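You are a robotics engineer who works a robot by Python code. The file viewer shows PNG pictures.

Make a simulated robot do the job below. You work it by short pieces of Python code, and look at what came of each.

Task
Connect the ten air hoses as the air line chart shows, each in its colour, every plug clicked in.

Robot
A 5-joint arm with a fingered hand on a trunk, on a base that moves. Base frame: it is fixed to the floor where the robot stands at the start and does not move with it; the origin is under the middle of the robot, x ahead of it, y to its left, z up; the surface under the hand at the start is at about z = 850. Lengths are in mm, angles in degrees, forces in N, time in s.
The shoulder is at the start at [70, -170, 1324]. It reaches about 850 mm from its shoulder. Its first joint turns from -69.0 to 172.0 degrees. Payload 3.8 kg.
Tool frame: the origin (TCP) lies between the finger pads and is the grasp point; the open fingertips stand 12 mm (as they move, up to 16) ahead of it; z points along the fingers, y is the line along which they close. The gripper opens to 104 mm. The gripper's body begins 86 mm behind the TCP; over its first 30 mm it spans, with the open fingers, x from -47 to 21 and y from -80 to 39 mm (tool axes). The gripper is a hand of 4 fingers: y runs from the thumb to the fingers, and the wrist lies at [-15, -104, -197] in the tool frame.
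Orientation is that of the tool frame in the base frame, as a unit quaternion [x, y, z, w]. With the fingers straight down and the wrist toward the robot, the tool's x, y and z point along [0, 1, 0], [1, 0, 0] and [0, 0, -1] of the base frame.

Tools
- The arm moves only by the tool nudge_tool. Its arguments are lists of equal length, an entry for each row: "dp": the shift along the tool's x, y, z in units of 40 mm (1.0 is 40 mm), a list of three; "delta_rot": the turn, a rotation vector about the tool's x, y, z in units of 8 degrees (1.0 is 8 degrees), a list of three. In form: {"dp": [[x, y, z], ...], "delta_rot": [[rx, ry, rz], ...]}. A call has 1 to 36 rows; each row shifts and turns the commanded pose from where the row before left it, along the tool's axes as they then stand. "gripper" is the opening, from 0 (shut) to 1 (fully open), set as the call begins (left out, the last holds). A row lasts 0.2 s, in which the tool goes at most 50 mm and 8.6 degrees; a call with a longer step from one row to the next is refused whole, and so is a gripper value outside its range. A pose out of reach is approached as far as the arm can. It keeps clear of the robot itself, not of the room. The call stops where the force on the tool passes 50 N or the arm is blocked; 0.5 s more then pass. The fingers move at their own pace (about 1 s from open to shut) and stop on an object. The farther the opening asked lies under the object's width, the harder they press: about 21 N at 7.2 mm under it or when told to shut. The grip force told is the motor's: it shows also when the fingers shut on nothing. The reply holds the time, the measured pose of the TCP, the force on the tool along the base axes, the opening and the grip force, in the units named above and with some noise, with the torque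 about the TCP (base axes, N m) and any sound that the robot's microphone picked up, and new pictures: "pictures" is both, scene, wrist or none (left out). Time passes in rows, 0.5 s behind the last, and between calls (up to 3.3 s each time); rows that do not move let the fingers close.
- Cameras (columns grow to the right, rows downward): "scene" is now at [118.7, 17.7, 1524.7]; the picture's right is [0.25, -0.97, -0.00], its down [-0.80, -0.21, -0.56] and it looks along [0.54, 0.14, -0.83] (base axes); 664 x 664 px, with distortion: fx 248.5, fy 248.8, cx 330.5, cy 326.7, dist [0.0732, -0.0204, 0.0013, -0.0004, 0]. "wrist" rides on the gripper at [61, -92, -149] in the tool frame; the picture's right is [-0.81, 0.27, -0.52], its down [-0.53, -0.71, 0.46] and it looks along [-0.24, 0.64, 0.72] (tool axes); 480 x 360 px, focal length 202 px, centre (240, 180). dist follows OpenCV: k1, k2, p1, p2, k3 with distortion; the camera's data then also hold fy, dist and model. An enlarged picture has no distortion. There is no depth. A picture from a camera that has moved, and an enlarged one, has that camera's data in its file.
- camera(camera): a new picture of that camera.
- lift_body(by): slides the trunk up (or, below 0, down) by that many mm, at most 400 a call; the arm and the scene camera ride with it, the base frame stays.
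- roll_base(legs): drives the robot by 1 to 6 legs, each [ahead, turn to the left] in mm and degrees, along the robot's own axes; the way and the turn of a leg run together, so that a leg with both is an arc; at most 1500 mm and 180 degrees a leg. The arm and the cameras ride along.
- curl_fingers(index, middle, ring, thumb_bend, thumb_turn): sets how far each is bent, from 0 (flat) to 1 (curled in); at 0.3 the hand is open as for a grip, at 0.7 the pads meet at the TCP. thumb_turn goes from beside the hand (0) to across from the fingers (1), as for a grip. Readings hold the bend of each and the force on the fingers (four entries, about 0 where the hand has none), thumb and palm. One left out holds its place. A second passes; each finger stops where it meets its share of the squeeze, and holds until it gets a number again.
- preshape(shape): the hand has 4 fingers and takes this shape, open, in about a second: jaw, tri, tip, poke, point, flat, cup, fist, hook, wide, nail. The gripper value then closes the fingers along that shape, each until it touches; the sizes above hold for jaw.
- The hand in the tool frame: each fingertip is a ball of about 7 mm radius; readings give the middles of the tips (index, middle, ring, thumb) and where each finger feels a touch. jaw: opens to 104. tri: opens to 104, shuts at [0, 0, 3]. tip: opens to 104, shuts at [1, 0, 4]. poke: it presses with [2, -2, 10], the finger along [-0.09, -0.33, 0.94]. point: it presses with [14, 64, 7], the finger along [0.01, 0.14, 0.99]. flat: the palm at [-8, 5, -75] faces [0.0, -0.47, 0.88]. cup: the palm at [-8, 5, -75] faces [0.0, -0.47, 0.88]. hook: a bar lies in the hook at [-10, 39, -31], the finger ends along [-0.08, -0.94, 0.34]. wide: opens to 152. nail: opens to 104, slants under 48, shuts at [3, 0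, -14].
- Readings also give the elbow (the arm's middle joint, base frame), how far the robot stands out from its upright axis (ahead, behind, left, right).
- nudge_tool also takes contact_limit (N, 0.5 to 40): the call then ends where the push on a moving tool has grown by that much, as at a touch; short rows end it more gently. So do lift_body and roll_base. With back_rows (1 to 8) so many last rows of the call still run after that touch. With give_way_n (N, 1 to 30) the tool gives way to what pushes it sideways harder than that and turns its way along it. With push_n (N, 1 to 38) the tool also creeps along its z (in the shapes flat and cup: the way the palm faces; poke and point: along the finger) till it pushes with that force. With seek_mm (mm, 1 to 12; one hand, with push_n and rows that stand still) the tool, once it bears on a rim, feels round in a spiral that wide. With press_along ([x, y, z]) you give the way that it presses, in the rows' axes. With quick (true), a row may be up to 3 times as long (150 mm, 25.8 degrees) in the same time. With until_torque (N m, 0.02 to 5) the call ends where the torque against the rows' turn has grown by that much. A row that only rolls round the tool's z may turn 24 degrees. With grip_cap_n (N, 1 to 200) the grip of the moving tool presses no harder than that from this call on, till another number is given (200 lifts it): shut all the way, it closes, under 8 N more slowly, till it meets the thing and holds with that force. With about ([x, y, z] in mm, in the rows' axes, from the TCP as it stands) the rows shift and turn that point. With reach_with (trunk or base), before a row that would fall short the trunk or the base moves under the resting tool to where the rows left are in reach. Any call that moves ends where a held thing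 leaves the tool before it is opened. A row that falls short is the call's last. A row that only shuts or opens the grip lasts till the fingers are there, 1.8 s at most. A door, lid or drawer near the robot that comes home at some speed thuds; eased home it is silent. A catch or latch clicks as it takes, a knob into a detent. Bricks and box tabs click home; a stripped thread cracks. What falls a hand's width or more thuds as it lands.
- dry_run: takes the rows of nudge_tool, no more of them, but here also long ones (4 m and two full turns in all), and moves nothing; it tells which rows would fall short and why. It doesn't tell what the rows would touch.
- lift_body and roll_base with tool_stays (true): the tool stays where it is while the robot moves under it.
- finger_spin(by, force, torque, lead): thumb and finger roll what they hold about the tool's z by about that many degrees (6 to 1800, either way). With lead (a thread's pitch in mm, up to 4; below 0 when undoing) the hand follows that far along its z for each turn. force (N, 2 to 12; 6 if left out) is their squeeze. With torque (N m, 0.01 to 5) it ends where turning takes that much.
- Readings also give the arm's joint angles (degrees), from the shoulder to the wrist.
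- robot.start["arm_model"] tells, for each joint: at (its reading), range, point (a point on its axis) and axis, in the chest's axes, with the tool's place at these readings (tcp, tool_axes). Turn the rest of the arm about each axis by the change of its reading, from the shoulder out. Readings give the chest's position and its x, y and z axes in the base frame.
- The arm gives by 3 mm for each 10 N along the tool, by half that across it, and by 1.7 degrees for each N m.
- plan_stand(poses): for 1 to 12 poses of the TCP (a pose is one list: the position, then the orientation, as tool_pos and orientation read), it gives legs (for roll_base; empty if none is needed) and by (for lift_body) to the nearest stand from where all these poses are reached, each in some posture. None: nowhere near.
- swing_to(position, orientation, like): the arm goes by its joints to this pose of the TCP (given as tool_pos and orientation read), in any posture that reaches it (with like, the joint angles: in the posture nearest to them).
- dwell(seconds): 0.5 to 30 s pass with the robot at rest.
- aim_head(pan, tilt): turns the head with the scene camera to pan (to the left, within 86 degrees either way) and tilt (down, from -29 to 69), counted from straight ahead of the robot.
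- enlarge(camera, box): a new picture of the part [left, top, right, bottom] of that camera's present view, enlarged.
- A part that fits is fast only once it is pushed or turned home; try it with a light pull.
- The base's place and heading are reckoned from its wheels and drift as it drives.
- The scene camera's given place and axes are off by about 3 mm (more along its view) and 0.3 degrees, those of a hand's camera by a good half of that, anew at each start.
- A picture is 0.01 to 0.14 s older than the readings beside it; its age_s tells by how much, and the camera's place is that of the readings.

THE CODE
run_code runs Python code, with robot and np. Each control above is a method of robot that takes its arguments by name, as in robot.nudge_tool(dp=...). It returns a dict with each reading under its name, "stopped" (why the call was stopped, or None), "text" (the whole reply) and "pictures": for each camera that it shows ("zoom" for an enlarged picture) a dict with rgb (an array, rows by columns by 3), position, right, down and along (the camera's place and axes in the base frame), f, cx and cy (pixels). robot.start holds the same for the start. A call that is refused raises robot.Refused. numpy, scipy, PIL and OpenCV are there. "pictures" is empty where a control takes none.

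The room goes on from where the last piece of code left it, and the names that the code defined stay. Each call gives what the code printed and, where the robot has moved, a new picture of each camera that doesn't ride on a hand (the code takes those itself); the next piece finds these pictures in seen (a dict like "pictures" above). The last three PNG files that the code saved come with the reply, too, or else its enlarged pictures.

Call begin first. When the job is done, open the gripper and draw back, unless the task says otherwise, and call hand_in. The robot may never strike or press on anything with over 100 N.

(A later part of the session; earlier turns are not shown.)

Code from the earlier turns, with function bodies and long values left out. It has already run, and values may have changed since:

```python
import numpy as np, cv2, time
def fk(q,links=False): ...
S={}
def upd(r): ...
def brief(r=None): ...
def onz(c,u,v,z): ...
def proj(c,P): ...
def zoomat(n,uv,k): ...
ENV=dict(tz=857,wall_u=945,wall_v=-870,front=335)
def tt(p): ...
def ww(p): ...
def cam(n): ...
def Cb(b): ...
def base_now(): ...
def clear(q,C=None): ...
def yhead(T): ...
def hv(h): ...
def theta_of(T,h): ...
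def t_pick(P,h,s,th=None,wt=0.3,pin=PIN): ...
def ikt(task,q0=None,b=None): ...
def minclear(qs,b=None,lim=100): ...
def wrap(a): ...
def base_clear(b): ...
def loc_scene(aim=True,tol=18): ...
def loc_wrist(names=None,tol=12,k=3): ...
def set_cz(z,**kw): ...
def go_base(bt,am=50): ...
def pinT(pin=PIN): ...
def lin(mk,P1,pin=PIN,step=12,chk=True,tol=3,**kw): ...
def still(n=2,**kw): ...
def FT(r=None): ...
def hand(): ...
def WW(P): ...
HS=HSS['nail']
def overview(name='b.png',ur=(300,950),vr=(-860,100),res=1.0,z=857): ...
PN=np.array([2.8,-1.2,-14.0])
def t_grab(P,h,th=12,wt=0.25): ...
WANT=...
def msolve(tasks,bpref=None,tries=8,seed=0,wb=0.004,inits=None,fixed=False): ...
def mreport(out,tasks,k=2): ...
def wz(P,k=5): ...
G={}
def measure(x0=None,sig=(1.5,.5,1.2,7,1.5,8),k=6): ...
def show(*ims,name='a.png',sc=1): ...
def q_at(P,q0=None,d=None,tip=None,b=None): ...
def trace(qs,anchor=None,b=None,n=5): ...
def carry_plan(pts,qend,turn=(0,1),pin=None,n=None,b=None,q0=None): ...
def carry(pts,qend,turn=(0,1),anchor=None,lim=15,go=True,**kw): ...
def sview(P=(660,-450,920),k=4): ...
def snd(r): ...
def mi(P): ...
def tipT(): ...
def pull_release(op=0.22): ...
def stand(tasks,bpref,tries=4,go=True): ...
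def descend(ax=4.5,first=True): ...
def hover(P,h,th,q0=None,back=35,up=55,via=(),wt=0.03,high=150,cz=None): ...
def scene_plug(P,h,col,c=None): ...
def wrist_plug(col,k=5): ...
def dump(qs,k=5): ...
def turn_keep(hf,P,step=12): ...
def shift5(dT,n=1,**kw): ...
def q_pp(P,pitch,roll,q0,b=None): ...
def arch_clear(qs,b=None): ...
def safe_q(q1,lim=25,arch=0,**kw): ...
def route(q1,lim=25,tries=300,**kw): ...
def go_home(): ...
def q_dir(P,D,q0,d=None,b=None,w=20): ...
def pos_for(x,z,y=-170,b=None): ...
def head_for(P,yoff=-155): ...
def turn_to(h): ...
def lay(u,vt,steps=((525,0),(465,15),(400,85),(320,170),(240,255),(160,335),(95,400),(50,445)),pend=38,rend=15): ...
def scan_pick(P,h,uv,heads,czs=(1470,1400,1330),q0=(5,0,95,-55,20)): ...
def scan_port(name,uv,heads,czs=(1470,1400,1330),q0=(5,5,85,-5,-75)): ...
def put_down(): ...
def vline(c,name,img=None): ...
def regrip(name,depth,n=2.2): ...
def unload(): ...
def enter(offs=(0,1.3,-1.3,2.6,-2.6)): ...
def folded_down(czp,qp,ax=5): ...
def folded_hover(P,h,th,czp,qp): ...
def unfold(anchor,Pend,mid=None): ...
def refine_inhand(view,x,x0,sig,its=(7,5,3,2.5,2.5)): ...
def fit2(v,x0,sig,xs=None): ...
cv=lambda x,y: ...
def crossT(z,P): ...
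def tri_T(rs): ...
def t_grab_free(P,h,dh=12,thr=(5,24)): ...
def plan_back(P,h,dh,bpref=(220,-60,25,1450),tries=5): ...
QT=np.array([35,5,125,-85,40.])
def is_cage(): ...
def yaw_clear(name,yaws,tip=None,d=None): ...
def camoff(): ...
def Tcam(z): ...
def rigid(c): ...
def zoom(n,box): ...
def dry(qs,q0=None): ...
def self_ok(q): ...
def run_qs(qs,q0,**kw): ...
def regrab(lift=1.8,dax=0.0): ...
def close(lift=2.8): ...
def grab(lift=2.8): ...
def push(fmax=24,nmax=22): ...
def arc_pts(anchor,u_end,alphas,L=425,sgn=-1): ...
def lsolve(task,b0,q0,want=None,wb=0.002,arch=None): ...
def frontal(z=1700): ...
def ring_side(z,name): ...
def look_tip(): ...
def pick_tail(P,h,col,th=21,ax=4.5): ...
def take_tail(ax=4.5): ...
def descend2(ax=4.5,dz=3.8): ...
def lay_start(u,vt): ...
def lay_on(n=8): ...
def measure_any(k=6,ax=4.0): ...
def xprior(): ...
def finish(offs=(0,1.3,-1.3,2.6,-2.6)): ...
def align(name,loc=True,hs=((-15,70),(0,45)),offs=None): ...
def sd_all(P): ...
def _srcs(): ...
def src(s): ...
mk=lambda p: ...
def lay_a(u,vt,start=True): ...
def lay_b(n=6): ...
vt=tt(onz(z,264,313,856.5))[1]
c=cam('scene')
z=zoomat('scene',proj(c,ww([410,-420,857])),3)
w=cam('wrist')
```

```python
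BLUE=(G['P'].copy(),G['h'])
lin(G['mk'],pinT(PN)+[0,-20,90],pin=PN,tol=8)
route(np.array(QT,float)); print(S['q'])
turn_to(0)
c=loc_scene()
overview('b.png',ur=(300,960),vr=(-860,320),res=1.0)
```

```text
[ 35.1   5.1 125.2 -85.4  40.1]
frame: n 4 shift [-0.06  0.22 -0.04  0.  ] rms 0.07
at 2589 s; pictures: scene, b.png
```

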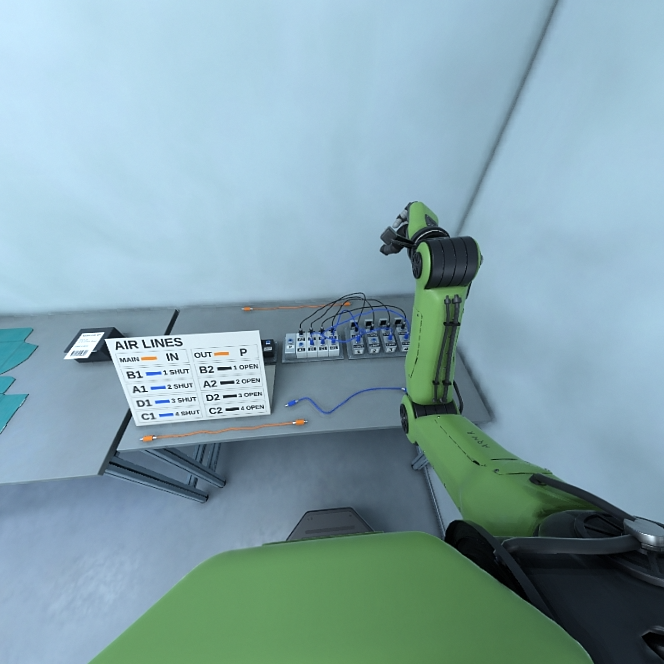

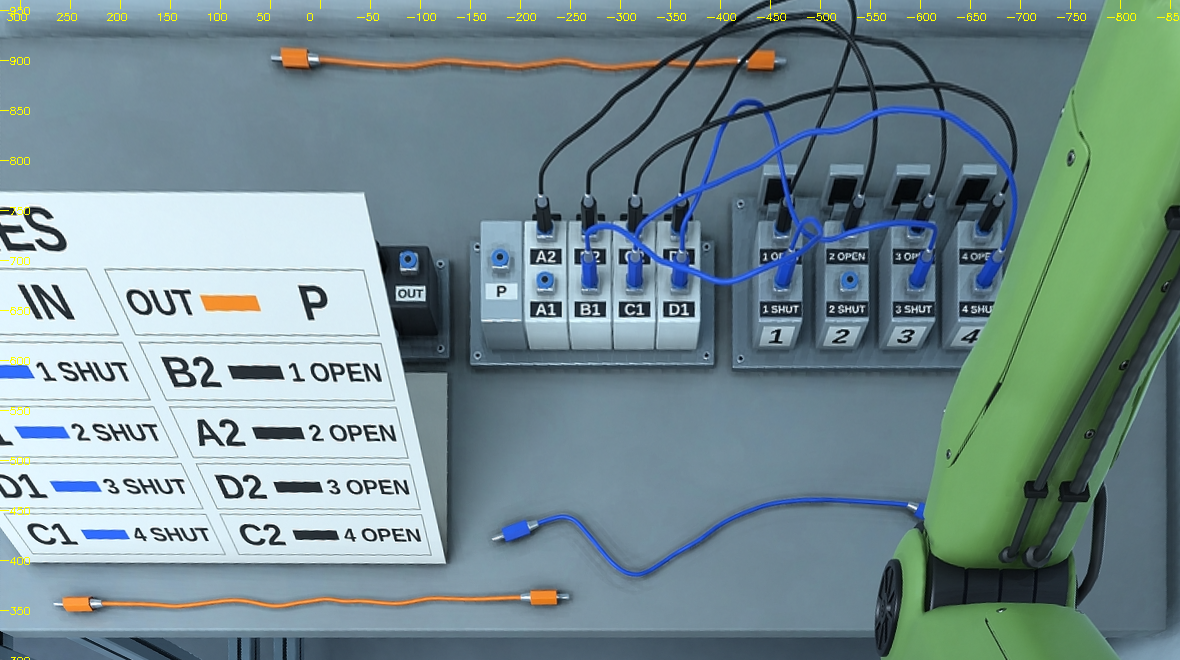

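```python
src('clearT body_pts')
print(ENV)
def t_tilt(P,h,th,phi,wt=0.3):
    y=hv(h-90)*np.cos(np.radians(phi))+np.array([0,0,np.sin(np.radians(phi))])
    def task(T):
        return np.r_[T[:3,:3]@PN+T[:3,3]-P,57*(T[:3,1]-y),wt*(np.degrees(np.arctan2(T[:3,2]@hv(h),-T[2,2]))-th)]
    return task
for phi in (0,8,15,25):
    b,q=lsolve(t_tilt(np.array([901,22,860.]),90,20,phi,0.1),(200,-270,45,1400),np.array([20,10,40,-20,45.]),want={'hand-wall':0},arch=5)
    print(phi,{k:round(v) for k,v in clear(q,b).items()})
```

```text
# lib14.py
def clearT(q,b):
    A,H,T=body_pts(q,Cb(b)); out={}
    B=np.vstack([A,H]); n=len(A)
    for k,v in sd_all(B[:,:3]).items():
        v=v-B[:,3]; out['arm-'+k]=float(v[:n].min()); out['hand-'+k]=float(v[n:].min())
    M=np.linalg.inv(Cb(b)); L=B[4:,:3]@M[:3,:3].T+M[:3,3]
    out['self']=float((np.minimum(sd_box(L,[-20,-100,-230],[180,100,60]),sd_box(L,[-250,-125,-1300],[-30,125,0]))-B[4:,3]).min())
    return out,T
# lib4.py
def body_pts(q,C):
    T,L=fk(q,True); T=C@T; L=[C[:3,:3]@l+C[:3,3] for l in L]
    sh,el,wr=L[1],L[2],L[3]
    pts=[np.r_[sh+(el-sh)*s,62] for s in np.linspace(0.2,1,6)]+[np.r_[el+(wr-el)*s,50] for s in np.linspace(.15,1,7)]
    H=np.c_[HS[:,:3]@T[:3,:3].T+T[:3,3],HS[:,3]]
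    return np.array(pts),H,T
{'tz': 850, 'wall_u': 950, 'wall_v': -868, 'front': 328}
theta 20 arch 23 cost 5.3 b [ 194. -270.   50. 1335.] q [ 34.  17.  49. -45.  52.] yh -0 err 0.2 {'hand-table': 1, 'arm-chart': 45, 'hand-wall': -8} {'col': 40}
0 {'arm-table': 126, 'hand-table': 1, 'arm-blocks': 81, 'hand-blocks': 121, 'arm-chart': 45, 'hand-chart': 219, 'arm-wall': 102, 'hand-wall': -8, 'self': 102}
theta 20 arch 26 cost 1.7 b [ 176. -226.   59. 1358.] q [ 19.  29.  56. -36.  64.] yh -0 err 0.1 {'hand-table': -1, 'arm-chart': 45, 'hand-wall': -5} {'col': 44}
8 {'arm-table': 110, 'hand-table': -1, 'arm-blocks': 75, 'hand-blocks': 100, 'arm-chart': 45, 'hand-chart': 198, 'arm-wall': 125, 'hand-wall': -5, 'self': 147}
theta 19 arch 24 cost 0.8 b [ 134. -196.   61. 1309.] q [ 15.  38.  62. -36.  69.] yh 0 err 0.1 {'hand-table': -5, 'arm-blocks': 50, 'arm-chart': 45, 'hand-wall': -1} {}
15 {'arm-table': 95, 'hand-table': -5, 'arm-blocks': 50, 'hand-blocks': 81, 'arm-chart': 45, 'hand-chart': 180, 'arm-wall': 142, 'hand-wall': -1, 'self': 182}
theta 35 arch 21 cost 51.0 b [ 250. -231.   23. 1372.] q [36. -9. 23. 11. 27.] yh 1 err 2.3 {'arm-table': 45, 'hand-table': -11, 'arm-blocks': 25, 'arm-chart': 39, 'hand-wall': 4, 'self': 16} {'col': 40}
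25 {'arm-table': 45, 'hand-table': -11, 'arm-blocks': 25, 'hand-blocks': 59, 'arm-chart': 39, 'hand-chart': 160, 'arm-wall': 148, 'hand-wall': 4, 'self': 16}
at 2589 s; pictures: none, as the robot has not moved
```

```python
PK=np.array([2,-2,10.])-7*np.array([-0.09,-0.33,0.94])
def t_poke(P,pitch=24,w=0.3):
    def task(T):
        z=T[:3,2]
        return np.r_[T[:3,:3]@PK+T[:3,3]-P,w*(np.degrees(np.arctan2(z[0],-z[2]))-pitch),0.05*np.degrees(np.arcsin(z[1]))-0.05*20,0.1*wrap(yhead(T))]
    return task
WANT0=dict(WANT); print(WANT)
b=np.array([185,-250,52,1380.])
for bb in ([185,-250,52,1380],[185,-250,52,1340],[170,-220,58,1360],[190,-270,50,1360]):
  b=np.array(bb,float); print(b,{k:round(v) for k,v in base_clear(b).items()})
  for P in ((918,12,859),(845,12,859),(918,12,900)):
    q,e=ikt(t_poke(np.array(P,float)),np.array([25,20,45,-10,55.]),b); T=Cb(b)@fk(q)
    print('  ',P,q,'e %.1f'%e,'z',T[:3,2],'yh %.0f'%yhead(T),{k:round(v) for k,v in clear(q,b).items() if v<60},round(arch_clear([q],b)))
  q,e=ikt(t_grab((835,27),90,20,wt=0.03),np.array([25,20,45,-30,55.]),b); T=Cb(b)@fk(q)
  print('   grab',q,'e %.1f'%e,'th %.0f'%theta_of(T,180),{k:round(v) for k,v in clear(q,b).items() if v<60},round(arch_clear([q],b)))
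```

```text
{'arm-table': 40, 'arm-blocks': 40, 'arm-chart': 45, 'arm-wall': 50, 'hand-table': -2, 'hand-blocks': 4, 'hand-chart': 30, 'hand-wall': 20, 'self': 10}
[ 185. -250.   52. 1380.] {'col': 46, 'wall': 298, 'legs': 269, 'other': 350, 'chest': 156}
   (918, 12, 859) [27.8  21.55 26.54 16.37 55.4 ] e 1.1 z [ 0.3   0.65 -0.7 ] yh 4 {'arm-table': 42, 'hand-table': -3, 'arm-blocks': 23, 'arm-chart': 52, 'hand-wall': -5} -7
   (845, 12, 859) [13.63 20.15 43.35 22.62 58.94] e 1.7 z [ 0.25  0.77 -0.59] yh 8 {'arm-table': 11, 'hand-table': -8, 'arm-blocks': -39, 'hand-blocks': 6} -29
   (918, 12, 900) [19.56 24.19 48.51  2.41 59.15] e 1.2 z [ 0.3   0.65 -0.7 ] yh 5 {'hand-table': 38, 'arm-blocks': 32, 'hand-wall': -5} -21
   grab [ 20.35  16.91  60.63 -41.16  59.98] e 0.1 th 0 {'hand-table': 0, 'arm-chart': 34, 'hand-wall': 58} 9
[ 185. -250.   52. 1340.] {'col': 46, 'wall': 298, 'legs': 269, 'other': 350, 'chest': 138}
   (918, 12, 859) [19.69 24.13 48.11  2.7  59.08] e 1.2 z [ 0.3   0.65 -0.7 ] yh 5 {'arm-table': 41, 'hand-table': -3, 'arm-blocks': 0, 'hand-wall': -5} -27
   (845, 12, 859) [ 8.46 22.81 58.07 13.99 61.27] e 1.8 z [ 0.25  0.78 -0.58] yh 9 {'arm-table': 8, 'hand-table': -9, 'arm-blocks': -38, 'hand-blocks': 7} -44
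   (918, 12, 900) [15.99 26.58 62.25 -9.13 61.42] e 1.1 z [ 0.3   0.64 -0.71] yh 5 {'hand-table': 38, 'arm-blocks': 21, 'hand-wall': -5} -46
   grab [ 19.78  17.94  70.23 -51.78  59.12] e 0.1 th 0 {'hand-table': 0, 'arm-chart': 45, 'hand-wall': 58} 2
[ 170. -220.   58. 1360.] {'col': 51, 'wall': 328, 'legs': 245, 'other': 337, 'chest': 147}
   (918, 12, 859) [17.96 31.43 33.74 19.66 68.36] e 1.4 z [ 0.28  0.7  -0.65] yh 6 {'arm-table': 30, 'hand-table': -5, 'arm-blocks': 8, 'arm-chart': 57, 'hand-wall': -7} -19
   (845, 12, 859) [14.55 28.28 26.18 47.29 69.77] e 2.2 z [ 0.2   0.87 -0.45] yh 8 {'arm-table': -25, 'hand-table': -15, 'arm-blocks': -49, 'hand-blocks': -3, 'arm-chart': 60} -29
   (918, 12, 900) [10.55 35.57 51.73  8.47 72.08] e 1.6 z [ 0.27  0.7  -0.66] yh 8 {'hand-table': 36, 'arm-blocks': 22, 'hand-wall': -8} -28
   grab [ 16.45  25.82  68.71 -56.3   60.94] e 0.3 th -0 {'hand-table': 0, 'arm-chart': 22, 'hand-wall': 58} 27
[ 190. -270.   50. 1360.] {'col': 44, 'wall': 278, 'legs': 277, 'other': 355, 'chest': 158}
   (918, 12, 859) [27.01 18.98 35.2   9.34 53.11] e 1.1 z [ 0.3   0.65 -0.7 ] yh 5 {'arm-table': 41, 'hand-table': -3, 'arm-blocks': 12, 'hand-wall': -5} -20
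   (845, 12, 859) [13.36 17.37 52.36 12.9  55.62] e 1.6 z [ 0.26  0.75 -0.61] yh 8 {'arm-table': 17, 'hand-table': -7, 'arm-blocks': -35, 'hand-blocks': 7} -39
   (918, 12, 900) [21.34 21.01 53.12 -3.46 55.61] e 1.1 z [ 0.3   0.65 -0.7 ] yh 5 {'hand-table': 38, 'arm-blocks': 25, 'hand-wall': -5} -36
   grab [ 22.12  13.85  62.28 -41.63  59.14] e 0.2 th 0 {'hand-table': 0, 'arm-blocks': 58, 'arm-chart': 47, 'hand-wall': 58} -3
at 2589 s; pictures: none, as the robot has not moved
```

```python
POKE=np.array([[x,y,z] for x in (-47,23) for y,z in ((41,-129),(41,-65),(36,-30))]+[[2,25,-44]],float)
def pwall(T): return 950-(POKE@T[:3,:3].T+T[:3,3])[:,0].max()
def t_poke(P,pitch=15,w=0.3):
    def task(T):
        z=T[:3,2]
        return np.r_[T[:3,:3]@PK+T[:3,3]-P,w*(np.degrees(np.arctan2(z[0],-z[2]))-pitch),0.05*np.degrees(np.arcsin(z[1]))-0.05*25,0.03*wrap(yhead(T))]
    return task
for pitch in (14,20):
    b,q=lsolve(t_poke(np.array([917,12,859.]),pitch),(200,-270,40,1370),np.array([30,10,35,-10,45.]),want={'hand-wall':-30,'hand-table':-12},arch=5)
    T=Cb(b)@fk(q); print('  z',T[:3,2],'pwall %.0f'%pwall(T))
for bb in ([200,-270,40,1370],[215,-270,35,1370],[194,-270,50,1360],[225,-250,28,1380]):
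  b=np.array(bb,float); print(b,{k:round(v) for k,v in base_clear(b).items()})
  for P,pit in (((917,12,859),15),((880,12,859),8),((845,12,859),0),((917,12,900),15)):
    q,e=ikt(t_poke(np.array(P,float),pit),np.array([25,10,45,-10,45.]),b); T=Cb(b)@fk(q)
    print('  ',P,q,'e %.1f'%e,'z',T[:3,2],'yh %.0f'%yhead(T),'pwall %.0f'%pwall(T),{k:round(v) for k,v in clear(q,b).items() if v<60},round(arch_clear([q],b)))
  q,e=ikt(t_grab((835,27),90,20,wt=0.03),np.array([25,20,45,-30,55.]),b); T=Cb(b)@fk(q)
  print('   grab',q,'e %.1f'%e,'th %.0f'%theta_of(T,90),{k:round(v) for k,v in clear(q,b).items() if v<60},round(arch_clear([q],b)))
```

```text
theta 25 arch 23 cost 0.0 b [ 162. -215.   47. 1343.] q [ 28.  21.  51. -26.  52.] yh 0 err 0.0 {'hand-table': 9, 'arm-chart': 45, 'hand-wall': -12} {}
  z [ 0.22  0.42 -0.88] pwall 0
theta 25 arch 26 cost 0.0 b [ 137. -190.   45. 1298.] q [ 27.  22.  57. -26.  49.] yh 0 err 0.0 {'hand-table': 5, 'arm-blocks': 45, 'arm-chart': 45, 'hand-wall': -7} {}
  z [ 0.31  0.43 -0.85] pwall 2
[ 200. -270.   40. 1370.] {'col': 53, 'wall': 278, 'legs': 274, 'other': 365, 'chest': 178}
   (917, 12, 859) [35.9   7.93 33.17 -8.41 35.78] e 0.3 z [ 0.23  0.48 -0.85] yh 8 pwall -6 {'hand-table': 5, 'arm-blocks': 57, 'arm-chart': 60, 'hand-wall': -10} 15
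   (880, 12, 859) [ 28.88   6.76  50.12 -25.16  40.09] e 0.2 z [ 0.12  0.46 -0.88] yh 6 pwall 30 {'hand-table': 11, 'arm-blocks': 59, 'arm-chart': 59, 'hand-wall': 21, 'self': 52} -6
   (845, 12, 859) [ 26.08   5.35  59.38 -40.12  45.07] e 0.1 z [-0.    0.44 -0.9 ] yh 3 pwall 61 {'hand-table': 15, 'arm-chart': 52, 'hand-wall': 50, 'self': 42} -7
   (917, 12, 900) [ 31.22   8.56  50.41 -21.23  36.87] e 0.3 z [ 0.23  0.47 -0.85] yh 8 pwall -6 {'hand-table': 47, 'hand-wall': -10} -6
   grab [ 27.28   3.44  52.48 -32.14  50.96] e 0.4 th 33 {'hand-table': 0, 'arm-blocks': 53, 'hand-blocks': 59, 'arm-chart': 41, 'hand-wall': 58, 'self': 35} 6
[ 215. -270.   35. 1370.] {'col': 48, 'wall': 278, 'legs': 271, 'other': 380, 'chest': 171}
   (917, 12, 859) [36.92  2.57 31.93 -7.44 30.79] e 0.3 z [ 0.23  0.48 -0.85] yh 9 pwall -7 {'hand-table': 5, 'arm-blocks': 56, 'hand-wall': -9, 'self': 53} 14
   (880, 12, 859) [ 29.57   1.23  49.16 -23.8   34.08] e 0.3 z [ 0.12  0.47 -0.87] yh 7 pwall 29 {'hand-table': 11, 'arm-blocks': 56, 'hand-wall': 21, 'self': 30} -6
   (845, 12, 859) [ 26.34  -0.18  58.6  -37.89  38.29] e 0.2 z [-0.    0.46 -0.89] yh 5 pwall 59 {'hand-table': 15, 'arm-chart': 53, 'hand-wall': 50, 'self': 18} -6
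   (917, 12, 900) [ 32.03   2.77  49.66 -20.33  31.15] e 0.3 z [ 0.23  0.48 -0.85] yh 8 pwall -6 {'hand-table': 46, 'hand-wall': -10, 'self': 42} -5
   grab [ 27.49  -1.92  51.23 -29.58  47.16] e 0.5 th 35 {'hand-table': -2, 'arm-blocks': 50, 'hand-blocks': 56, 'arm-chart': 42, 'hand-wall': 58, 'self': 13} 6
[ 194. -270.   50. 1360.] {'col': 40, 'wall': 278, 'legs': 276, 'other': 359, 'chest': 155}
   (917, 12, 859) [ 25.7   18.85  48.62 -15.91  47.48] e 0.3 z [ 0.23  0.47 -0.85] yh 8 pwall -6 {'hand-table': 5, 'arm-blocks': 42, 'hand-wall': -10} -11
   (880, 12, 859) [ 21.25  17.71  61.29 -32.21  53.51] e 0.2 z [ 0.12  0.45 -0.88] yh 5 pwall 31 {'hand-table': 12, 'arm-blocks': 52, 'hand-wall': 21} -23
   (845, 12, 859) [ 20.49  15.94  68.71 -49.4   59.62] e 0.1 z [ 0.    0.41 -0.91] yh -1 pwall 64 {'hand-table': 16, 'arm-chart': 59, 'hand-wall': 49} -18
   (917, 12, 900) [ 23.18  20.3   61.23 -27.1   49.8 ] e 0.3 z [ 0.23  0.47 -0.85] yh 7 pwall -5 {'hand-table': 47, 'hand-wall': -10} -26
   grab [ 21.33  13.71  63.39 -41.65  59.56] e 0.2 th 28 {'hand-table': 0, 'arm-blocks': 57, 'arm-chart': 50, 'hand-wall': 58} -6
[ 225. -250.   28. 1380.] {'col': 53, 'wall': 298, 'legs': 259, 'other': 390, 'chest': 158}
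   (917, 12, 859) [40.51 -3.03 22.97 -2.65 26.07] e 0.3 z [ 0.23  0.48 -0.85] yh 7 pwall -6 {'hand-table': 6, 'arm-chart': 53, 'hand-wall': -10, 'self': 46} 28
   (880, 12, 859) [ 30.79  -4.46  44.85 -21.2   28.21] e 0.3 z [ 0.12  0.47 -0.87] yh 7 pwall 29 {'hand-table': 11, 'arm-chart': 47, 'hand-wall': 21, 'self': 12} 10
   (845, 12, 859) [ 26.82  -5.83  55.15 -35.09  31.49] e 0.2 z [-0.    0.46 -0.89] yh 6 pwall 59 {'hand-table': 15, 'arm-chart': 41, 'hand-wall': 50, 'self': -4} 9
   (917, 12, 900) [ 33.24  -3.29  45.69 -18.06  25.56] e 0.3 z [ 0.23  0.48 -0.85] yh 7 pwall -6 {'hand-table': 47, 'arm-chart': 52, 'hand-wall': -10, 'self': 23} 13
   grab [ 28.3   -7.35  47.07 -26.89  40.52] e 0.4 th 35 {'hand-table': -1, 'arm-blocks': 51, 'hand-blocks': 56, 'arm-chart': 30, 'hand-wall': 58, 'self': -5} 20
at 2589 s; pictures: none, as the robot has not moved
```

```python
r=still(8,gripper=1.0,grip_cap_n=10); hand(); print(r['tips'] if 'tips' in r else [k for k in r])
print(HS)
IX=np.array([4.,58.5,3.])
def t_rake(P,th=18,wt=0.15): return t_pick(np.array(P,float),90,1,th,wt=wt,pin=IX)
WANT['hand-wall']=-30; WANT['hand-table']=-20
tks=[t_rake((917,17,859)),t_rake((850,17,859)),t_grab((835,22),90,20,wt=0.15)]
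o=msolve(tks,bpref=(175,-240,55,1360),tries=3); mreport(o,tks,2)
WANT.update(WANT0)
```

```text
w 98.4 ff 0.1 fF [0.1, 0.1, 0.0, 0.0, 0.0, 0.0] tips [0.1, 57.9, 1.9] [0.3, -58.8, 1.8]
['stopped', 'text', 'time_s', 'tool_pos', 'orientation', 'force', 'mean force', 'ft_torque', 'width', 'finger_force', 'shape', 'bend', 'finger forces', 'fingertips', 'joint angles', 'elbow', "joints allow a turn about the tool's z of", 'trunk travel left (down, up)', 'robot x, y, heading', 'stands out', 'chest position', 'chest axes', 'head pan, tilt', 'pictures']
[[  13.    29.   -83.    11. ]
 [   7.   -30.   -90.    17. ]
 [ -11.    33.   -30.     9. ]
 [ -10.    19.   -28.     8. ]
 [ -10.     5.   -28.     8. ]
 [ -28.    33.   -35.     9. ]
 [ -27.    19.   -34.     8. ]
 [ -27.     4.   -33.     8.5]
 [ -29.    32.   -60.     9. ]
 [ -29.    29.   -80.    12. ]
 [ -25.     5.   -88.    20. ]
 [   3.     5.   -95.    20. ]
 [ -13.   -25.  -105.    33. ]
 [ -14.   -55.  -130.    37. ]
 [ -15.   -80.  -165.    40. ]
 [  63.   -98.  -157.    17. ]
 [  35.  -100.  -160.    12. ]
 [   3.    14.   -13.     7. ]
 [   3.    30.   -14.     8. ]
 [   5.    40.   -25.     8. ]
 [   7.    47.   -36.     9. ]
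 [  10.    38.   -60.     9. ]
 [   3.   -14.   -13.     8. ]
 [   2.   -26.   -15.     8. ]
 [   1.   -38.   -19.     9.5]
 [   2.   -40.   -35.    10. ]
 [   3.   -41.   -52.    12.5]
 [   5.   -36.   -72.    16. ]]
cost 0.0 b [ 181. -288.   59. 1380.] q [ 23.  23.  57. -47.  62.] yh -0 err 0.0 {'arm-chart': 45} {'col': 40}
cost 0.0 b [ 181. -288.   59. 1284.] q [ 14.  24.  92. -73.  66.] yh 0 err 0.0 {'arm-blocks': 40, 'arm-chart': 58} {'col': 40}
cost 0.0 b [ 181. -288.   59. 1337.] q [ 20.  23.  68. -53.  64.] yh 0 err 0.0 {'arm-chart': 57} {'col': 40}

cost 0.4 b [ 125. -430.   70. 1265.] q [ 48.  30.  33. -49.  59.] yh -0 err 0.0 {'arm-chart': 45} {}
cost 0.4 b [ 125. -430.   70. 1244.] q [ 34.  29.  65. -68.  66.] yh 0 err 0.0 {'arm-blocks': 55, 'arm-chart': 51} {}
cost 0.4 b [ 125. -430.   70. 1254.] q [ 44.  29.  41. -52.  63.] yh -0 err 0.0 {'arm-chart': 50} {}
at 2596 s; pictures: scene
```

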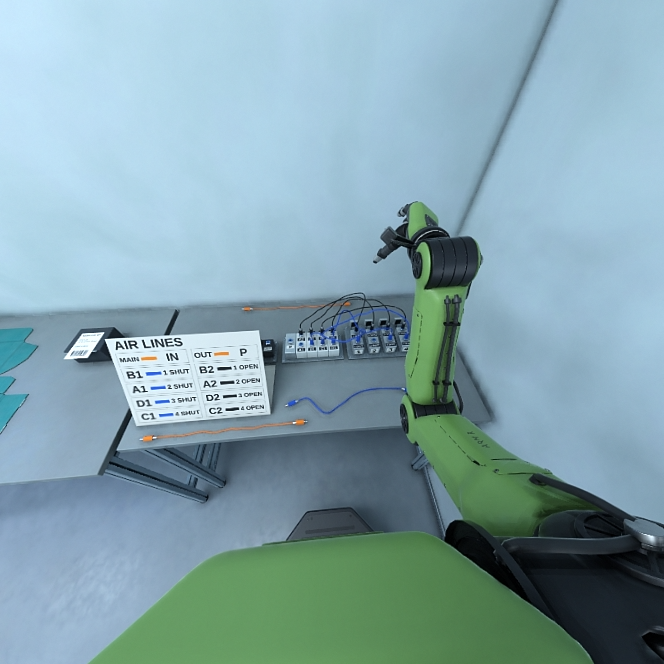

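```python
IX=np.array([0.1,57.9,1.9])
def ev(b):
    b=np.array(b,float); s=''
    for tk in (t_rake((917,17,859),wt=0.01),t_rake((850,17,859),wt=0.01),t_grab((835,22),90,20,wt=0.01),t_pick(np.array([835,0,950.]),90,1,20,wt=0.01,pin=PN)):
        q,e=ikt(tk,np.array([20,23,60,-47,62.]),b); T=Cb(b)@fk(q); c=clear(q,b)
        s+=' | e%.0f th%.0f q2 %.0f ch%.0f bl%.0f ar%.0f'%(e,theta_of(T,90),q[2],c['arm-chart'],c['arm-blocks'],arch_clear([q],b))
    print(b,'col %.0f'%base_clear(b)['col'],s)
for uvh in ((181,-288,59),(178,-265,59),(175,-245,58),(165,-260,62),(160,-235,62),(150,-280,62)):
    for cz in (1400,1370,1340): ev(uvh+(cz,))
```

```text
[ 181. -288.   59. 1400.] col 39  | e0 th20 q2 51 ch39 bl95 ar21 | e0 th31 q2 70 ch49 bl55 ar-37 | e0 th25 q2 53 ch40 bl63 ar7 | e0 th14 q2 77 ch44 bl129 ar-11
[ 181. -288.   59. 1370.] col 39  | e0 th17 q2 59 ch46 bl93 ar4 | e0 th27 q2 78 ch50 bl60 ar-44 | e0 th23 q2 61 ch49 bl66 ar-8 | e0 th11 q2 81 ch44 bl103 ar-19
[ 181. -288.   59. 1340.] col 39  | e0 th15 q2 65 ch54 bl81 ar-2 | e0 th24 q2 83 ch52 bl65 ar-47 | e0 th20 q2 68 ch56 bl64 ar-13 | e0 th9 q2 84 ch46 bl79 ar-15
[ 178. -265.   59. 1400.] col 42  | e0 th16 q2 54 ch30 bl97 ar29 | e0 th26 q2 73 ch39 bl62 ar-30 | e0 th21 q2 56 ch31 bl68 ar14 | e0 th10 q2 78 ch38 bl129 ar-0
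[ 178. -265.   59. 1370.] col 42  | e0 th14 q2 62 ch37 bl95 ar15 | e0 th22 q2 80 ch41 bl67 ar-36 | e0 th18 q2 64 ch40 bl69 ar2 | e0 th7 q2 82 ch38 bl104 ar-7
[ 178. -265.   59. 1340.] col 42  | e0 th12 q2 67 ch45 bl82 ar11 | e0 th19 q2 85 ch44 bl71 ar-35 | e0 th16 q2 70 ch47 bl68 ar-1 | e0 th5 q2 86 ch40 bl80 ar-3
[ 175. -245.   58. 1400.] col 46  | e0 th14 q2 56 ch23 bl98 ar37 | e0 th23 q2 75 ch31 bl67 ar-20 | e0 th19 q2 58 ch23 bl72 ar22 | e0 th7 q2 79 ch33 bl131 ar7
[ 175. -245.   58. 1370.] col 46  | e0 th12 q2 63 ch30 bl96 ar24 | e0 th19 q2 81 ch34 bl72 ar-25 | e0 th16 q2 65 ch32 bl71 ar11 | e0 th5 q2 83 ch33 bl106 ar2
[ 175. -245.   58. 1340.] col 46  | e0 th9 q2 69 ch39 bl85 ar20 | e0 th16 q2 86 ch37 bl75 ar-24 | e0 th13 q2 72 ch40 bl69 ar9 | e0 th3 q2 87 ch35 bl82 ar6
[ 165. -260.   62. 1400.] col 51  | e0 th12 q2 51 ch19 bl102 ar48 | e0 th20 q2 72 ch27 bl71 ar-18 | e0 th16 q2 54 ch17 bl75 ar31 | e0 th4 q2 75 ch32 bl139 ar19
[ 165. -260.   62. 1370.] col 51  | e0 th9 q2 59 ch24 bl100 ar33 | e0 th16 q2 78 ch28 bl77 ar-22 | e0 th13 q2 62 ch26 bl75 ar18 | e0 th2 q2 79 ch30 bl114 ar11
[ 165. -260.   62. 1340.] col 51  | e0 th7 q2 64 ch33 bl94 ar29 | e0 th12 q2 83 ch31 bl80 ar-19 | e0 th10 q2 68 ch34 bl74 ar16 | e0 th-0 q2 83 ch31 bl91 ar12
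[ 160. -235.   62. 1400.] col 56  | e0 th8 q2 53 ch10 bl105 ar61 | e0 th15 q2 74 ch13 bl79 ar-2 | e0 th12 q2 56 ch6 bl80 ar43 | e0 th-0 q2 76 ch23 bl143 ar32
[ 160. -235.   62. 1370.] col 56  | e0 th5 q2 60 ch15 bl102 ar47 | e0 th11 q2 80 ch16 bl84 ar-6 | e0 th9 q2 64 ch15 bl79 ar32 | e0 th-3 q2 80 ch20 bl119 ar25
[ 160. -235.   62. 1340.] col 56  | e0 th3 q2 65 ch23 bl95 ar43 | e0 th7 q2 84 ch21 bl84 ar-2 | e0 th6 q2 69 ch25 bl76 ar30 | e0 th-5 q2 83 ch22 bl96 ar25
[ 150. -280.   62. 1400.] col 66  | e0 th14 q2 41 ch14 bl102 ar64 | e0 th20 q2 66 ch22 bl70 ar-8 | e0 th18 q2 45 ch9 bl73 ar45 | e0 th6 q2 69 ch30 bl149 ar23
[ 150. -280.   62. 1370.] col 66  | e0 th11 q2 50 ch18 bl100 ar41 | e0 th17 q2 72 ch25 bl75 ar-16 | e0 th15 q2 54 ch19 bl74 ar25 | e0 th4 q2 73 ch27 bl125 ar13
[ 150. -280.   62. 1340.] col 66  | e0 th9 q2 57 ch26 bl96 ar32 | e0 th14 q2 77 ch28 bl79 ar-16 | e0 th12 q2 61 ch28 bl73 ar19 | e0 th2 q2 77 ch27 bl101 ar11
at 2596 s; pictures: none, as the robot has not moved
```

```python
QT2=np.array([62,15,112,-90,50.])
bt=np.array([176,-258,58,1477.]); print(minclear([QT2],bt),arch_clear([QT2],bt))
safe_q(QT2)
go_base(bt[:3])
c=loc_scene()
Po=np.array([901,27,856.5])
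Pp,h2,im=scene_plug(Po,90,'orange'); show(im,zoomat('scene',proj(c,ww([760,-100,870])),3)['rgb'])
```

```text
{} 267.1226062449228
legs [[0.0, 11.0], [246.0, 0.0], [0.0, 47.0]]
base [ 178.97 -258.16   58.01 1475.69]
no rings seen
scene plug [904.32  26.26 856.5 ] 64.6 0.01
  not trusted
at 2605 s; pictures: scene, a.png
```

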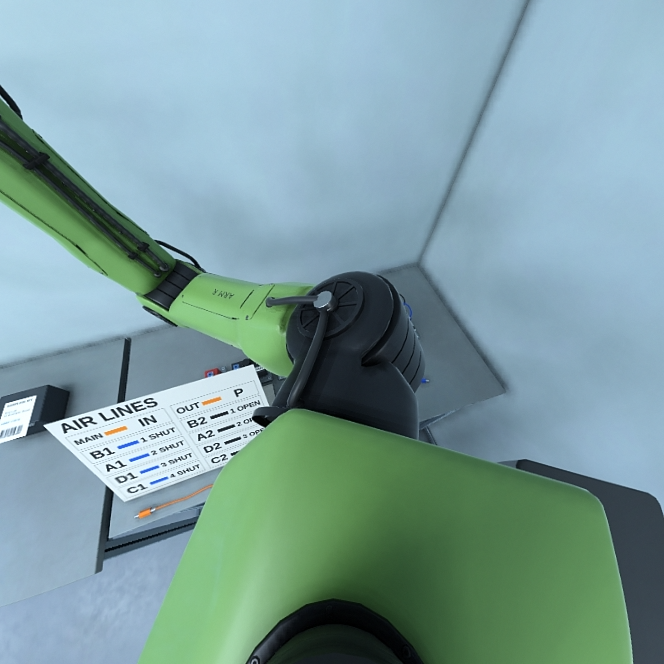

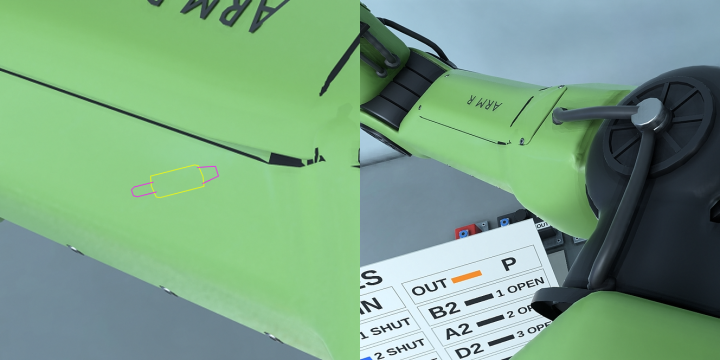

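```python
b=base_now(); b[3]=1378
qh,e=ikt(t_rake((895,10,915),wt=0.01),np.array([20,23,70,-55,62.]),b); print(qh,e,minclear([qh]),arch_clear([qh]),minclear([qh],b),arch_clear([qh],b))
route(qh); still(2)
c=loc_scene()
try: loc_wrist(['MAIN','IN','OUT'])
except Exception as ex: print(ex)
G.update(P=Po.copy(),h=90); 
w=cam('wrist')
im=wrist_plug('orange'); show(im,w['rgb'],zoomat('scene',proj(c,ww([760,-100,900])),3)['rgb'])
```

```text
[ 18.25  25.86  78.13 -67.73  59.81] 0.06977528752370778 {'arm-chart': 71, 'hand-wall': 57} 62.28059776592977 {'hand-table': 72, 'arm-chart': 33, 'hand-wall': 57} -2.7148214602501923
frame: n 1 shift [ 3.22 -0.87  0.   -0.07] rms 0.00
no rings seen
wrist plug [900.96  23.52 856.5 ] 88.0 0.61 moved [-0.04 -3.48  0.  ]
at 2611 s; pictures: scene, a.png
```

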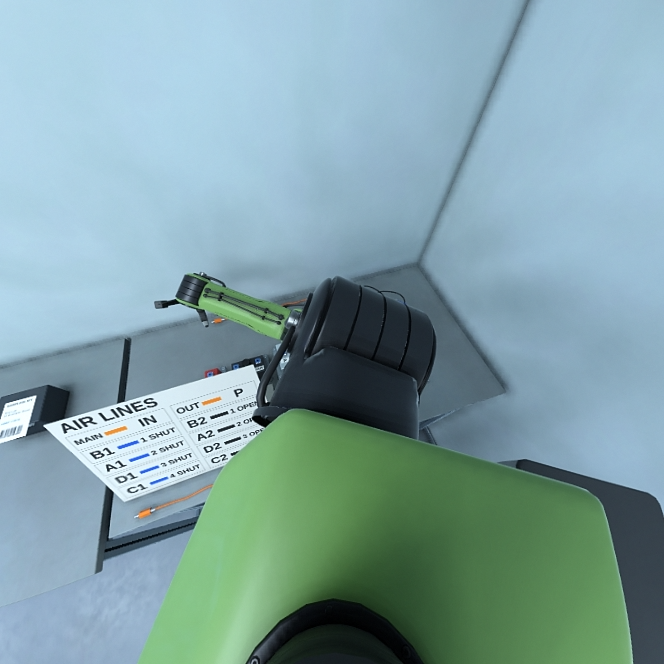

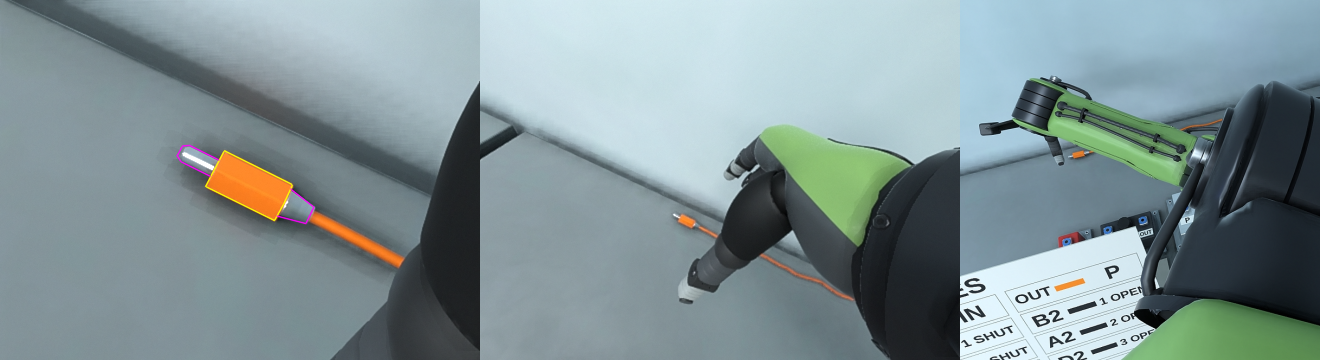

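```python
mkr=lambda p:t_rake(p,wt=0.01)
b=base_now(); b[3]=1385
q1,e=ikt(mkr((919,16,890)),S['q'],b); print(q1,e,minclear([q1],b),arch_clear([q1],b))
safe_q(q1,lim=15)
set_cz(1385,contact_limit=5); brief(); print(pinT(IX))
im=wrist_plug('orange'); w=cam('wrist'); c=cam('scene')
show(im,w['rgb'],zoomat('scene',proj(c,ww([640,-100,1000])),3)['rgb'])
```

```text
[ 22.78  25.2   64.14 -57.19  58.42] 0.06009564469509423 {'hand-table': 47, 'arm-chart': 30, 'hand-wall': 33} 22.537628010709582
t 2618.2 p [785.0, 357.9, 892.9] q [ 22.6  25.2  64.4 -57.8  58.6] F [0.3, 0.5, 0.9] w 98.4 ff 0.1 base [260.8, -165.5, 81.6] cz 1385.8 stop None
[919.81  14.86 890.44]
wrist plug [903.31  24.65 856.5 ] 88.4 0.64 moved [2.35 1.13 0.  ]
at 2618 s; pictures: scene, a.png
```

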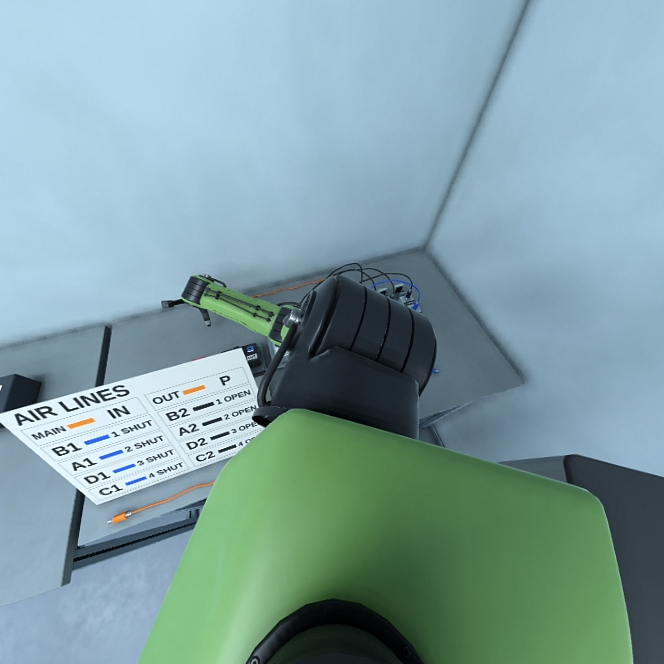

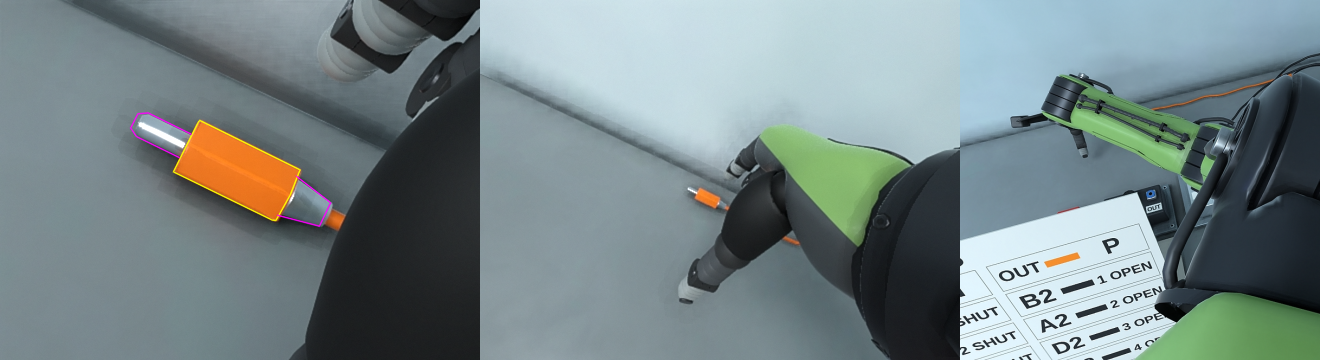

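```python
lin(mkr,np.array([922,16.5,872.]),pin=IX,step=5,contact_limit=3,chk=False); brief()
if not S['r']['stopped']:
    lin(mkr,np.array([922,16.5,859.5]),pin=IX,step=2,contact_limit=2,chk=False); brief()
print(pinT(IX),S['r'].get('touch'))
i0=wz(G['P'],4)['rgb']
if not S['r']['stopped']:
    lin(mkr,np.array([897,16.5,859.5]),pin=IX,step=2.5,contact_limit=3,chk=False); brief()
print(pinT(IX),S['r'].get('touch'),minclear([S['q']]),arch_clear([S['q']]))
show(i0,wz(G['P']-[20,0,0],4)['rgb'],cam('wrist')['rgb'])
```

```text
t 2619.6 p [784.9, 358.9, 873.4] q [ 23.1  24.5  59.5 -51.9  59.1] F [-0.2, 0.0, -0.7] w 98.4 ff 0.1 base [260.8, -165.5, 81.6] cz 1385.9 stop None
   >> joints allow a turn about the tool's z of: [0.0, 0.0]
t 2621.2 p [787.5, 360.2, 861.4] q [ 23.9  24.2  55.7 -48.4  59. ] F [-0.4, 0.2, -0.4] w 98.4 ff 0.1 base [260.8, -165.5, 81.6] cz 1385.9 stop None
   >> joints allow a turn about the tool's z of: [0.0, 0.0]
[923.02  16.26 859.13] None
t 2624.5 p [762.2, 349.7, 860.7] q [ 18.   23.7  64.7 -50.3  62.3] F [-0.4, 0.3, 0.4] w 98.4 ff 0.0 base [260.8, -165.5, 81.6] cz 1385.9 stop None
   >> joints allow a turn about the tool's z of: [0.0, 0.0]
[895.63  17.2  858.46] None {'hand-table': 16, 'arm-blocks': 87, 'hand-blocks': 85, 'arm-chart': 34, 'hand-wall': 56} 4.7383956245273
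at 2624 s; pictures: scene, a.png
```

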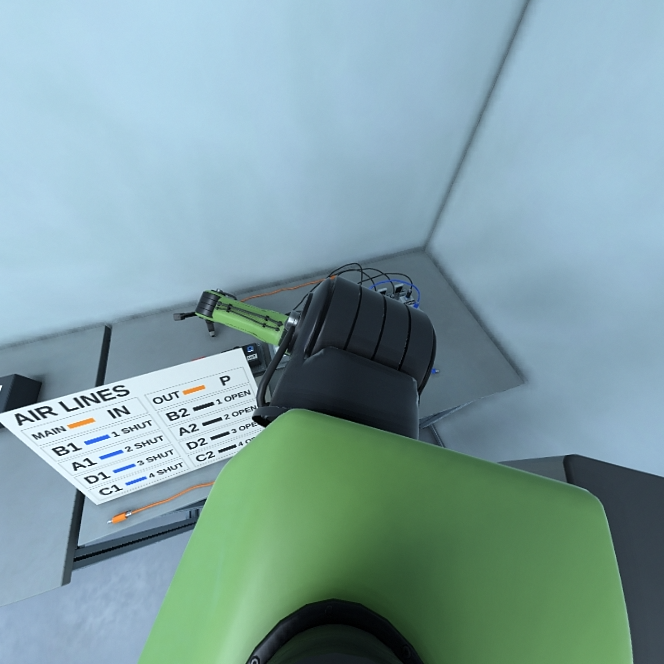

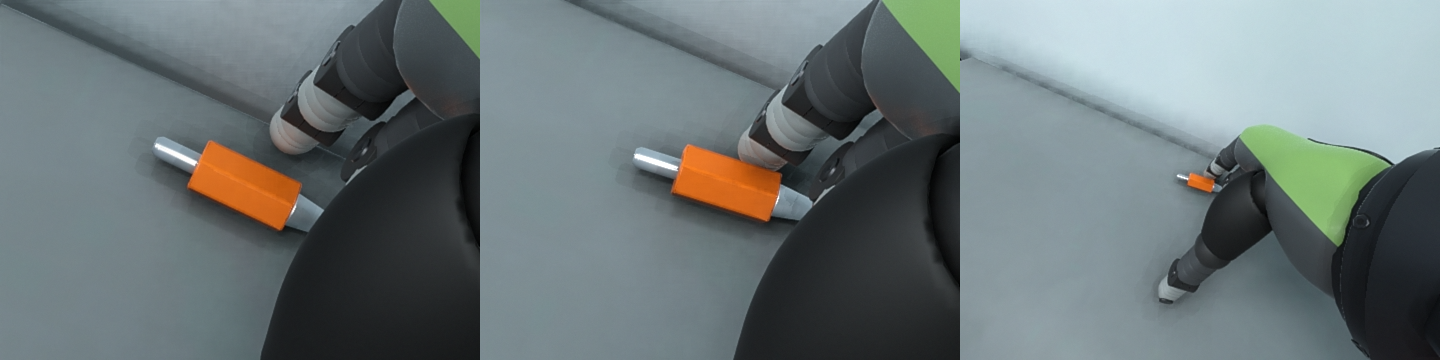

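```python
lin(mkr,np.array([896,14,862.]),pin=IX,step=2,contact_limit=3,chk=False)
for g in (0.85,0.7,0.58):
    r=still(3,gripper=g); print(g,r['fingertips'],r['width'],r.get('touch'),FT())
IX2=np.array(r['fingertips'][0],float); print(pinT(IX2))
G['P']=np.array([862,24,856.5]); G['h']=105
im=wrist_plug('orange',4); show(im,cam('wrist')['rgb'])
```

```text
0.85 [[-0.4, 46.5, 4.7], [-8.2, -4.6, -47.8], [-25.1, -7.1, -56.8], [0.4, -47.9, 3.9]] 85.5 None [ 0.1   0.12 -0.01]
0.7 [[0.3, 44.4, 3.9], [-8.2, -4.2, -47.3], [-24.1, -7.0, -55.8], [-0.1, -43.6, 2.6]] 72.9 None [-0.12 -0.19 -0.04]
0.58 [[-0.2, 36.8, -5.6], [-8.2, -4.2, -47.3], [-25.3, -7.6, -56.3], [0.2, -38.1, -5.9]] 60.7 None [-0.08 -0.27  0.01]
[874.92  11.96 869.72]
wrist plug [859.07  21.28 856.5 ] 102.7 0.65 moved [-2.93 -2.72  0.  ]
at 2629 s; pictures: scene, a.png
```

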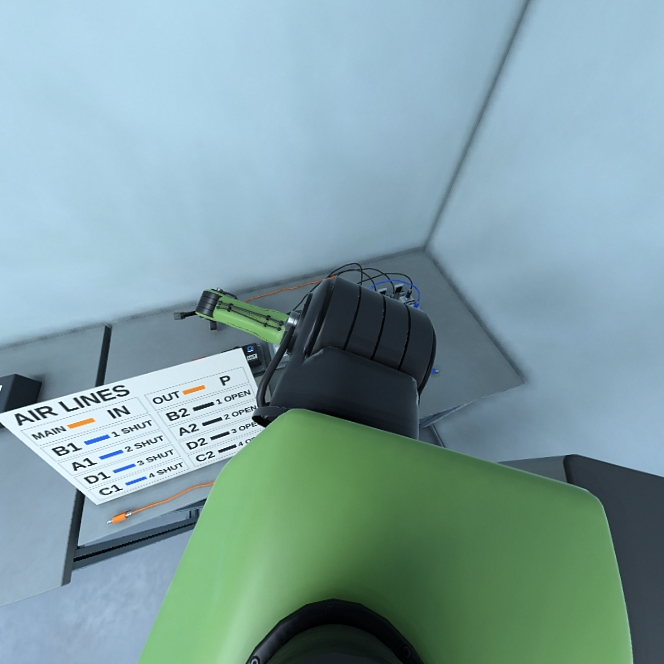

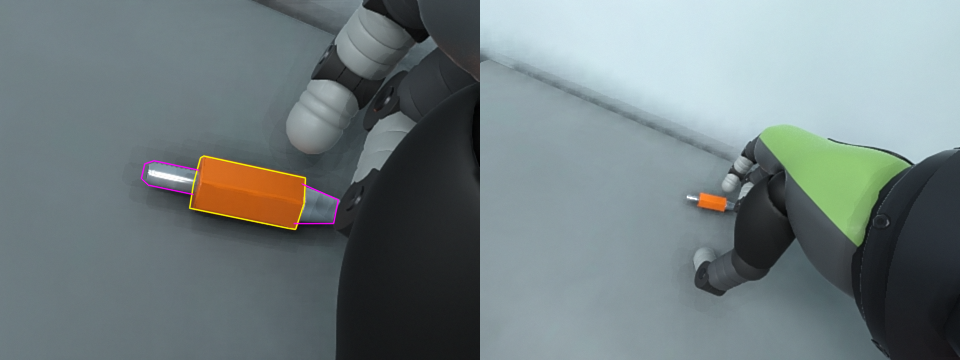

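```python
lin(mkr,pinT(IX)+[0,0,25],pin=IX,step=6,chk=False); still(5,gripper=0.24); hand()
P,h=G['P'],G['h']
for cz in (1385,1400,1415):
    b=base_now(); b[3]=cz
    for hh in (h,h-6):
        q,e=ikt(t_pick(np.r_[P[:2]-hv(h)[:2]*4.5,860.3],hh,1,15,wt=0.01,pin=PN),S['q'],b); T=Cb(b)@fk(q)
        print(cz,round(hh),q,'e %.1f'%e,'th %.1f'%theta_of(T,hh),minclear([q],b),round(arch_clear([q],b)))
```

```text
w 25.1 ff 0.0 fF [0.1, 0.0, 0.0, 0.0, 0.1, 0.0] tips [2.5, 19.7, -13.8] [2.1, -19.7, -15.1]
1385 103 [ 27.22  23.    49.64 -47.02  41.51] e 0.1 th 3.9 {'hand-table': 1, 'arm-blocks': 97, 'arm-chart': 20, 'hand-wall': 35} 49
1385 97 [ 25.85  23.24  51.01 -46.41  49.81] e 0.1 th 8.8 {'hand-table': 1, 'arm-blocks': 93, 'arm-chart': 24, 'hand-wall': 33} 42
1400 103 [ 28.33  22.49  44.62 -42.6   41.55] e 0.1 th 4.7 {'hand-table': 1, 'arm-blocks': 99, 'arm-chart': 17, 'hand-wall': 34} 62
1400 97 [ 26.83  22.72  46.17 -41.9   49.96] e 0.1 th 9.8 {'hand-table': 1, 'arm-blocks': 94, 'arm-chart': 21, 'hand-wall': 33} 54
1415 103 [ 30.01  21.97  38.52 -37.6   41.41] e 0.1 th 5.5 {'hand-table': 1, 'arm-chart': 17, 'hand-wall': 34} 78
1415 97 [ 28.33  22.19  40.33 -36.86  49.93] e 0.0 th 10.7 {'hand-table': 1, 'arm-blocks': 96, 'arm-chart': 20, 'hand-wall': 33} 69
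at 2633 s; pictures: scene
```

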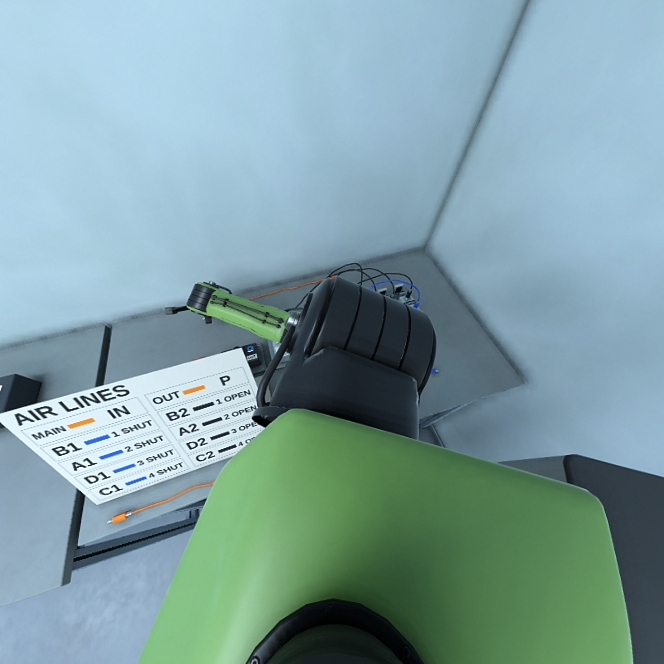

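```python
for db,hd in (((0,0),52),((0,0),48),((0,0),44),((-15,-24),52),((-15,-24),48),((-22,-35),50)):
  for cz in (1385,1360):
    b=base_now(); b[:2]+=db; b[2]=hd; b[3]=cz
    hh=h-2
    q,e=ikt(t_pick(np.r_[P[:2]-hv(h)[:2]*4.5,860.3],hh,1,15,wt=0.01,pin=PN),S['q'],b); T=Cb(b)@fk(q)
    print(b.round(0),q,'e %.1f'%e,'th %.1f'%theta_of(T,hh),minclear([q],b),round(arch_clear([q],b)))
```

```text
[ 176. -258.   52. 1385.] [ 31.68  17.41  44.73 -42.18  39.86] e 0.1 th 9.4 {'hand-table': 1, 'arm-blocks': 95, 'arm-chart': 20, 'hand-wall': 34} 50
[ 176. -258.   52. 1360.] [ 30.19  18.03  52.53 -49.07  39.75] e 0.1 th 8.4 {'hand-table': 1, 'arm-blocks': 90, 'arm-chart': 29, 'hand-wall': 34} 35
[ 176. -258.   48. 1385.] [ 35.15  13.65  39.92 -38.7   37.02] e 0.0 th 11.7 {'hand-table': 1, 'arm-blocks': 95, 'arm-chart': 20, 'hand-wall': 34, 'self': 92} 55
[ 176. -258.   48. 1360.] [ 33.18  14.14  48.74 -45.97  37.06] e 0.0 th 10.9 {'hand-table': 1, 'arm-blocks': 91, 'arm-chart': 27, 'hand-wall': 34, 'self': 90} 37
[ 176. -258.   44. 1385.] [ 39.11   9.93  33.48 -34.56  34.29] e 0.0 th 13.7 {'hand-table': 1, 'arm-blocks': 96, 'arm-chart': 20, 'hand-wall': 33, 'self': 85} 63
[ 176. -258.   44. 1360.] [ 36.32  10.29  44.04 -42.62  34.45] e 0.0 th 13.1 {'hand-table': 1, 'arm-blocks': 91, 'arm-chart': 25, 'hand-wall': 33, 'self': 80} 40
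[ 161. -282.   52. 1385.] [ 41.03  16.29  27.75 -33.2   38.32] e 0.0 th 11.3 {'hand-table': 1, 'arm-blocks': 99, 'arm-chart': 20, 'hand-wall': 34} 76
[ 161. -282.   52. 1360.] [ 37.41  16.87  40.02 -42.51  38.69] e 0.0 th 10.3 {'hand-table': 1, 'arm-blocks': 94, 'arm-chart': 22, 'hand-wall': 34} 46
[ 161. -282.   48. 1385.] [ 49.86  12.6   10.72 -22.56  35.23] e 0.3 th 14.0 {'hand-table': 1, 'arm-blocks': 98, 'arm-chart': 35, 'hand-wall': 34} 95
[ 161. -282.   48. 1360.] [ 41.2   13.05  34.13 -38.33  36.24] e 0.0 th 12.7 {'hand-table': 1, 'arm-blocks': 94, 'arm-chart': 22, 'hand-wall': 33} 52
[ 154. -293.   50. 1385.] [ 48.85  14.12  10.8  -18.98  38.31] e 3.5 th 16.2 {'hand-table': 2, 'arm-blocks': 88, 'hand-blocks': 94, 'arm-chart': 29, 'hand-wall': 36} 88
[ 154. -293.   50. 1360.] [ 44.19  14.48  27.84 -35.4   36.81] e 0.0 th 12.5 {'hand-table': 1, 'arm-blocks': 96, 'arm-chart': 21, 'hand-wall': 33} 63
at 2633 s; pictures: none, as the robot has not moved
```

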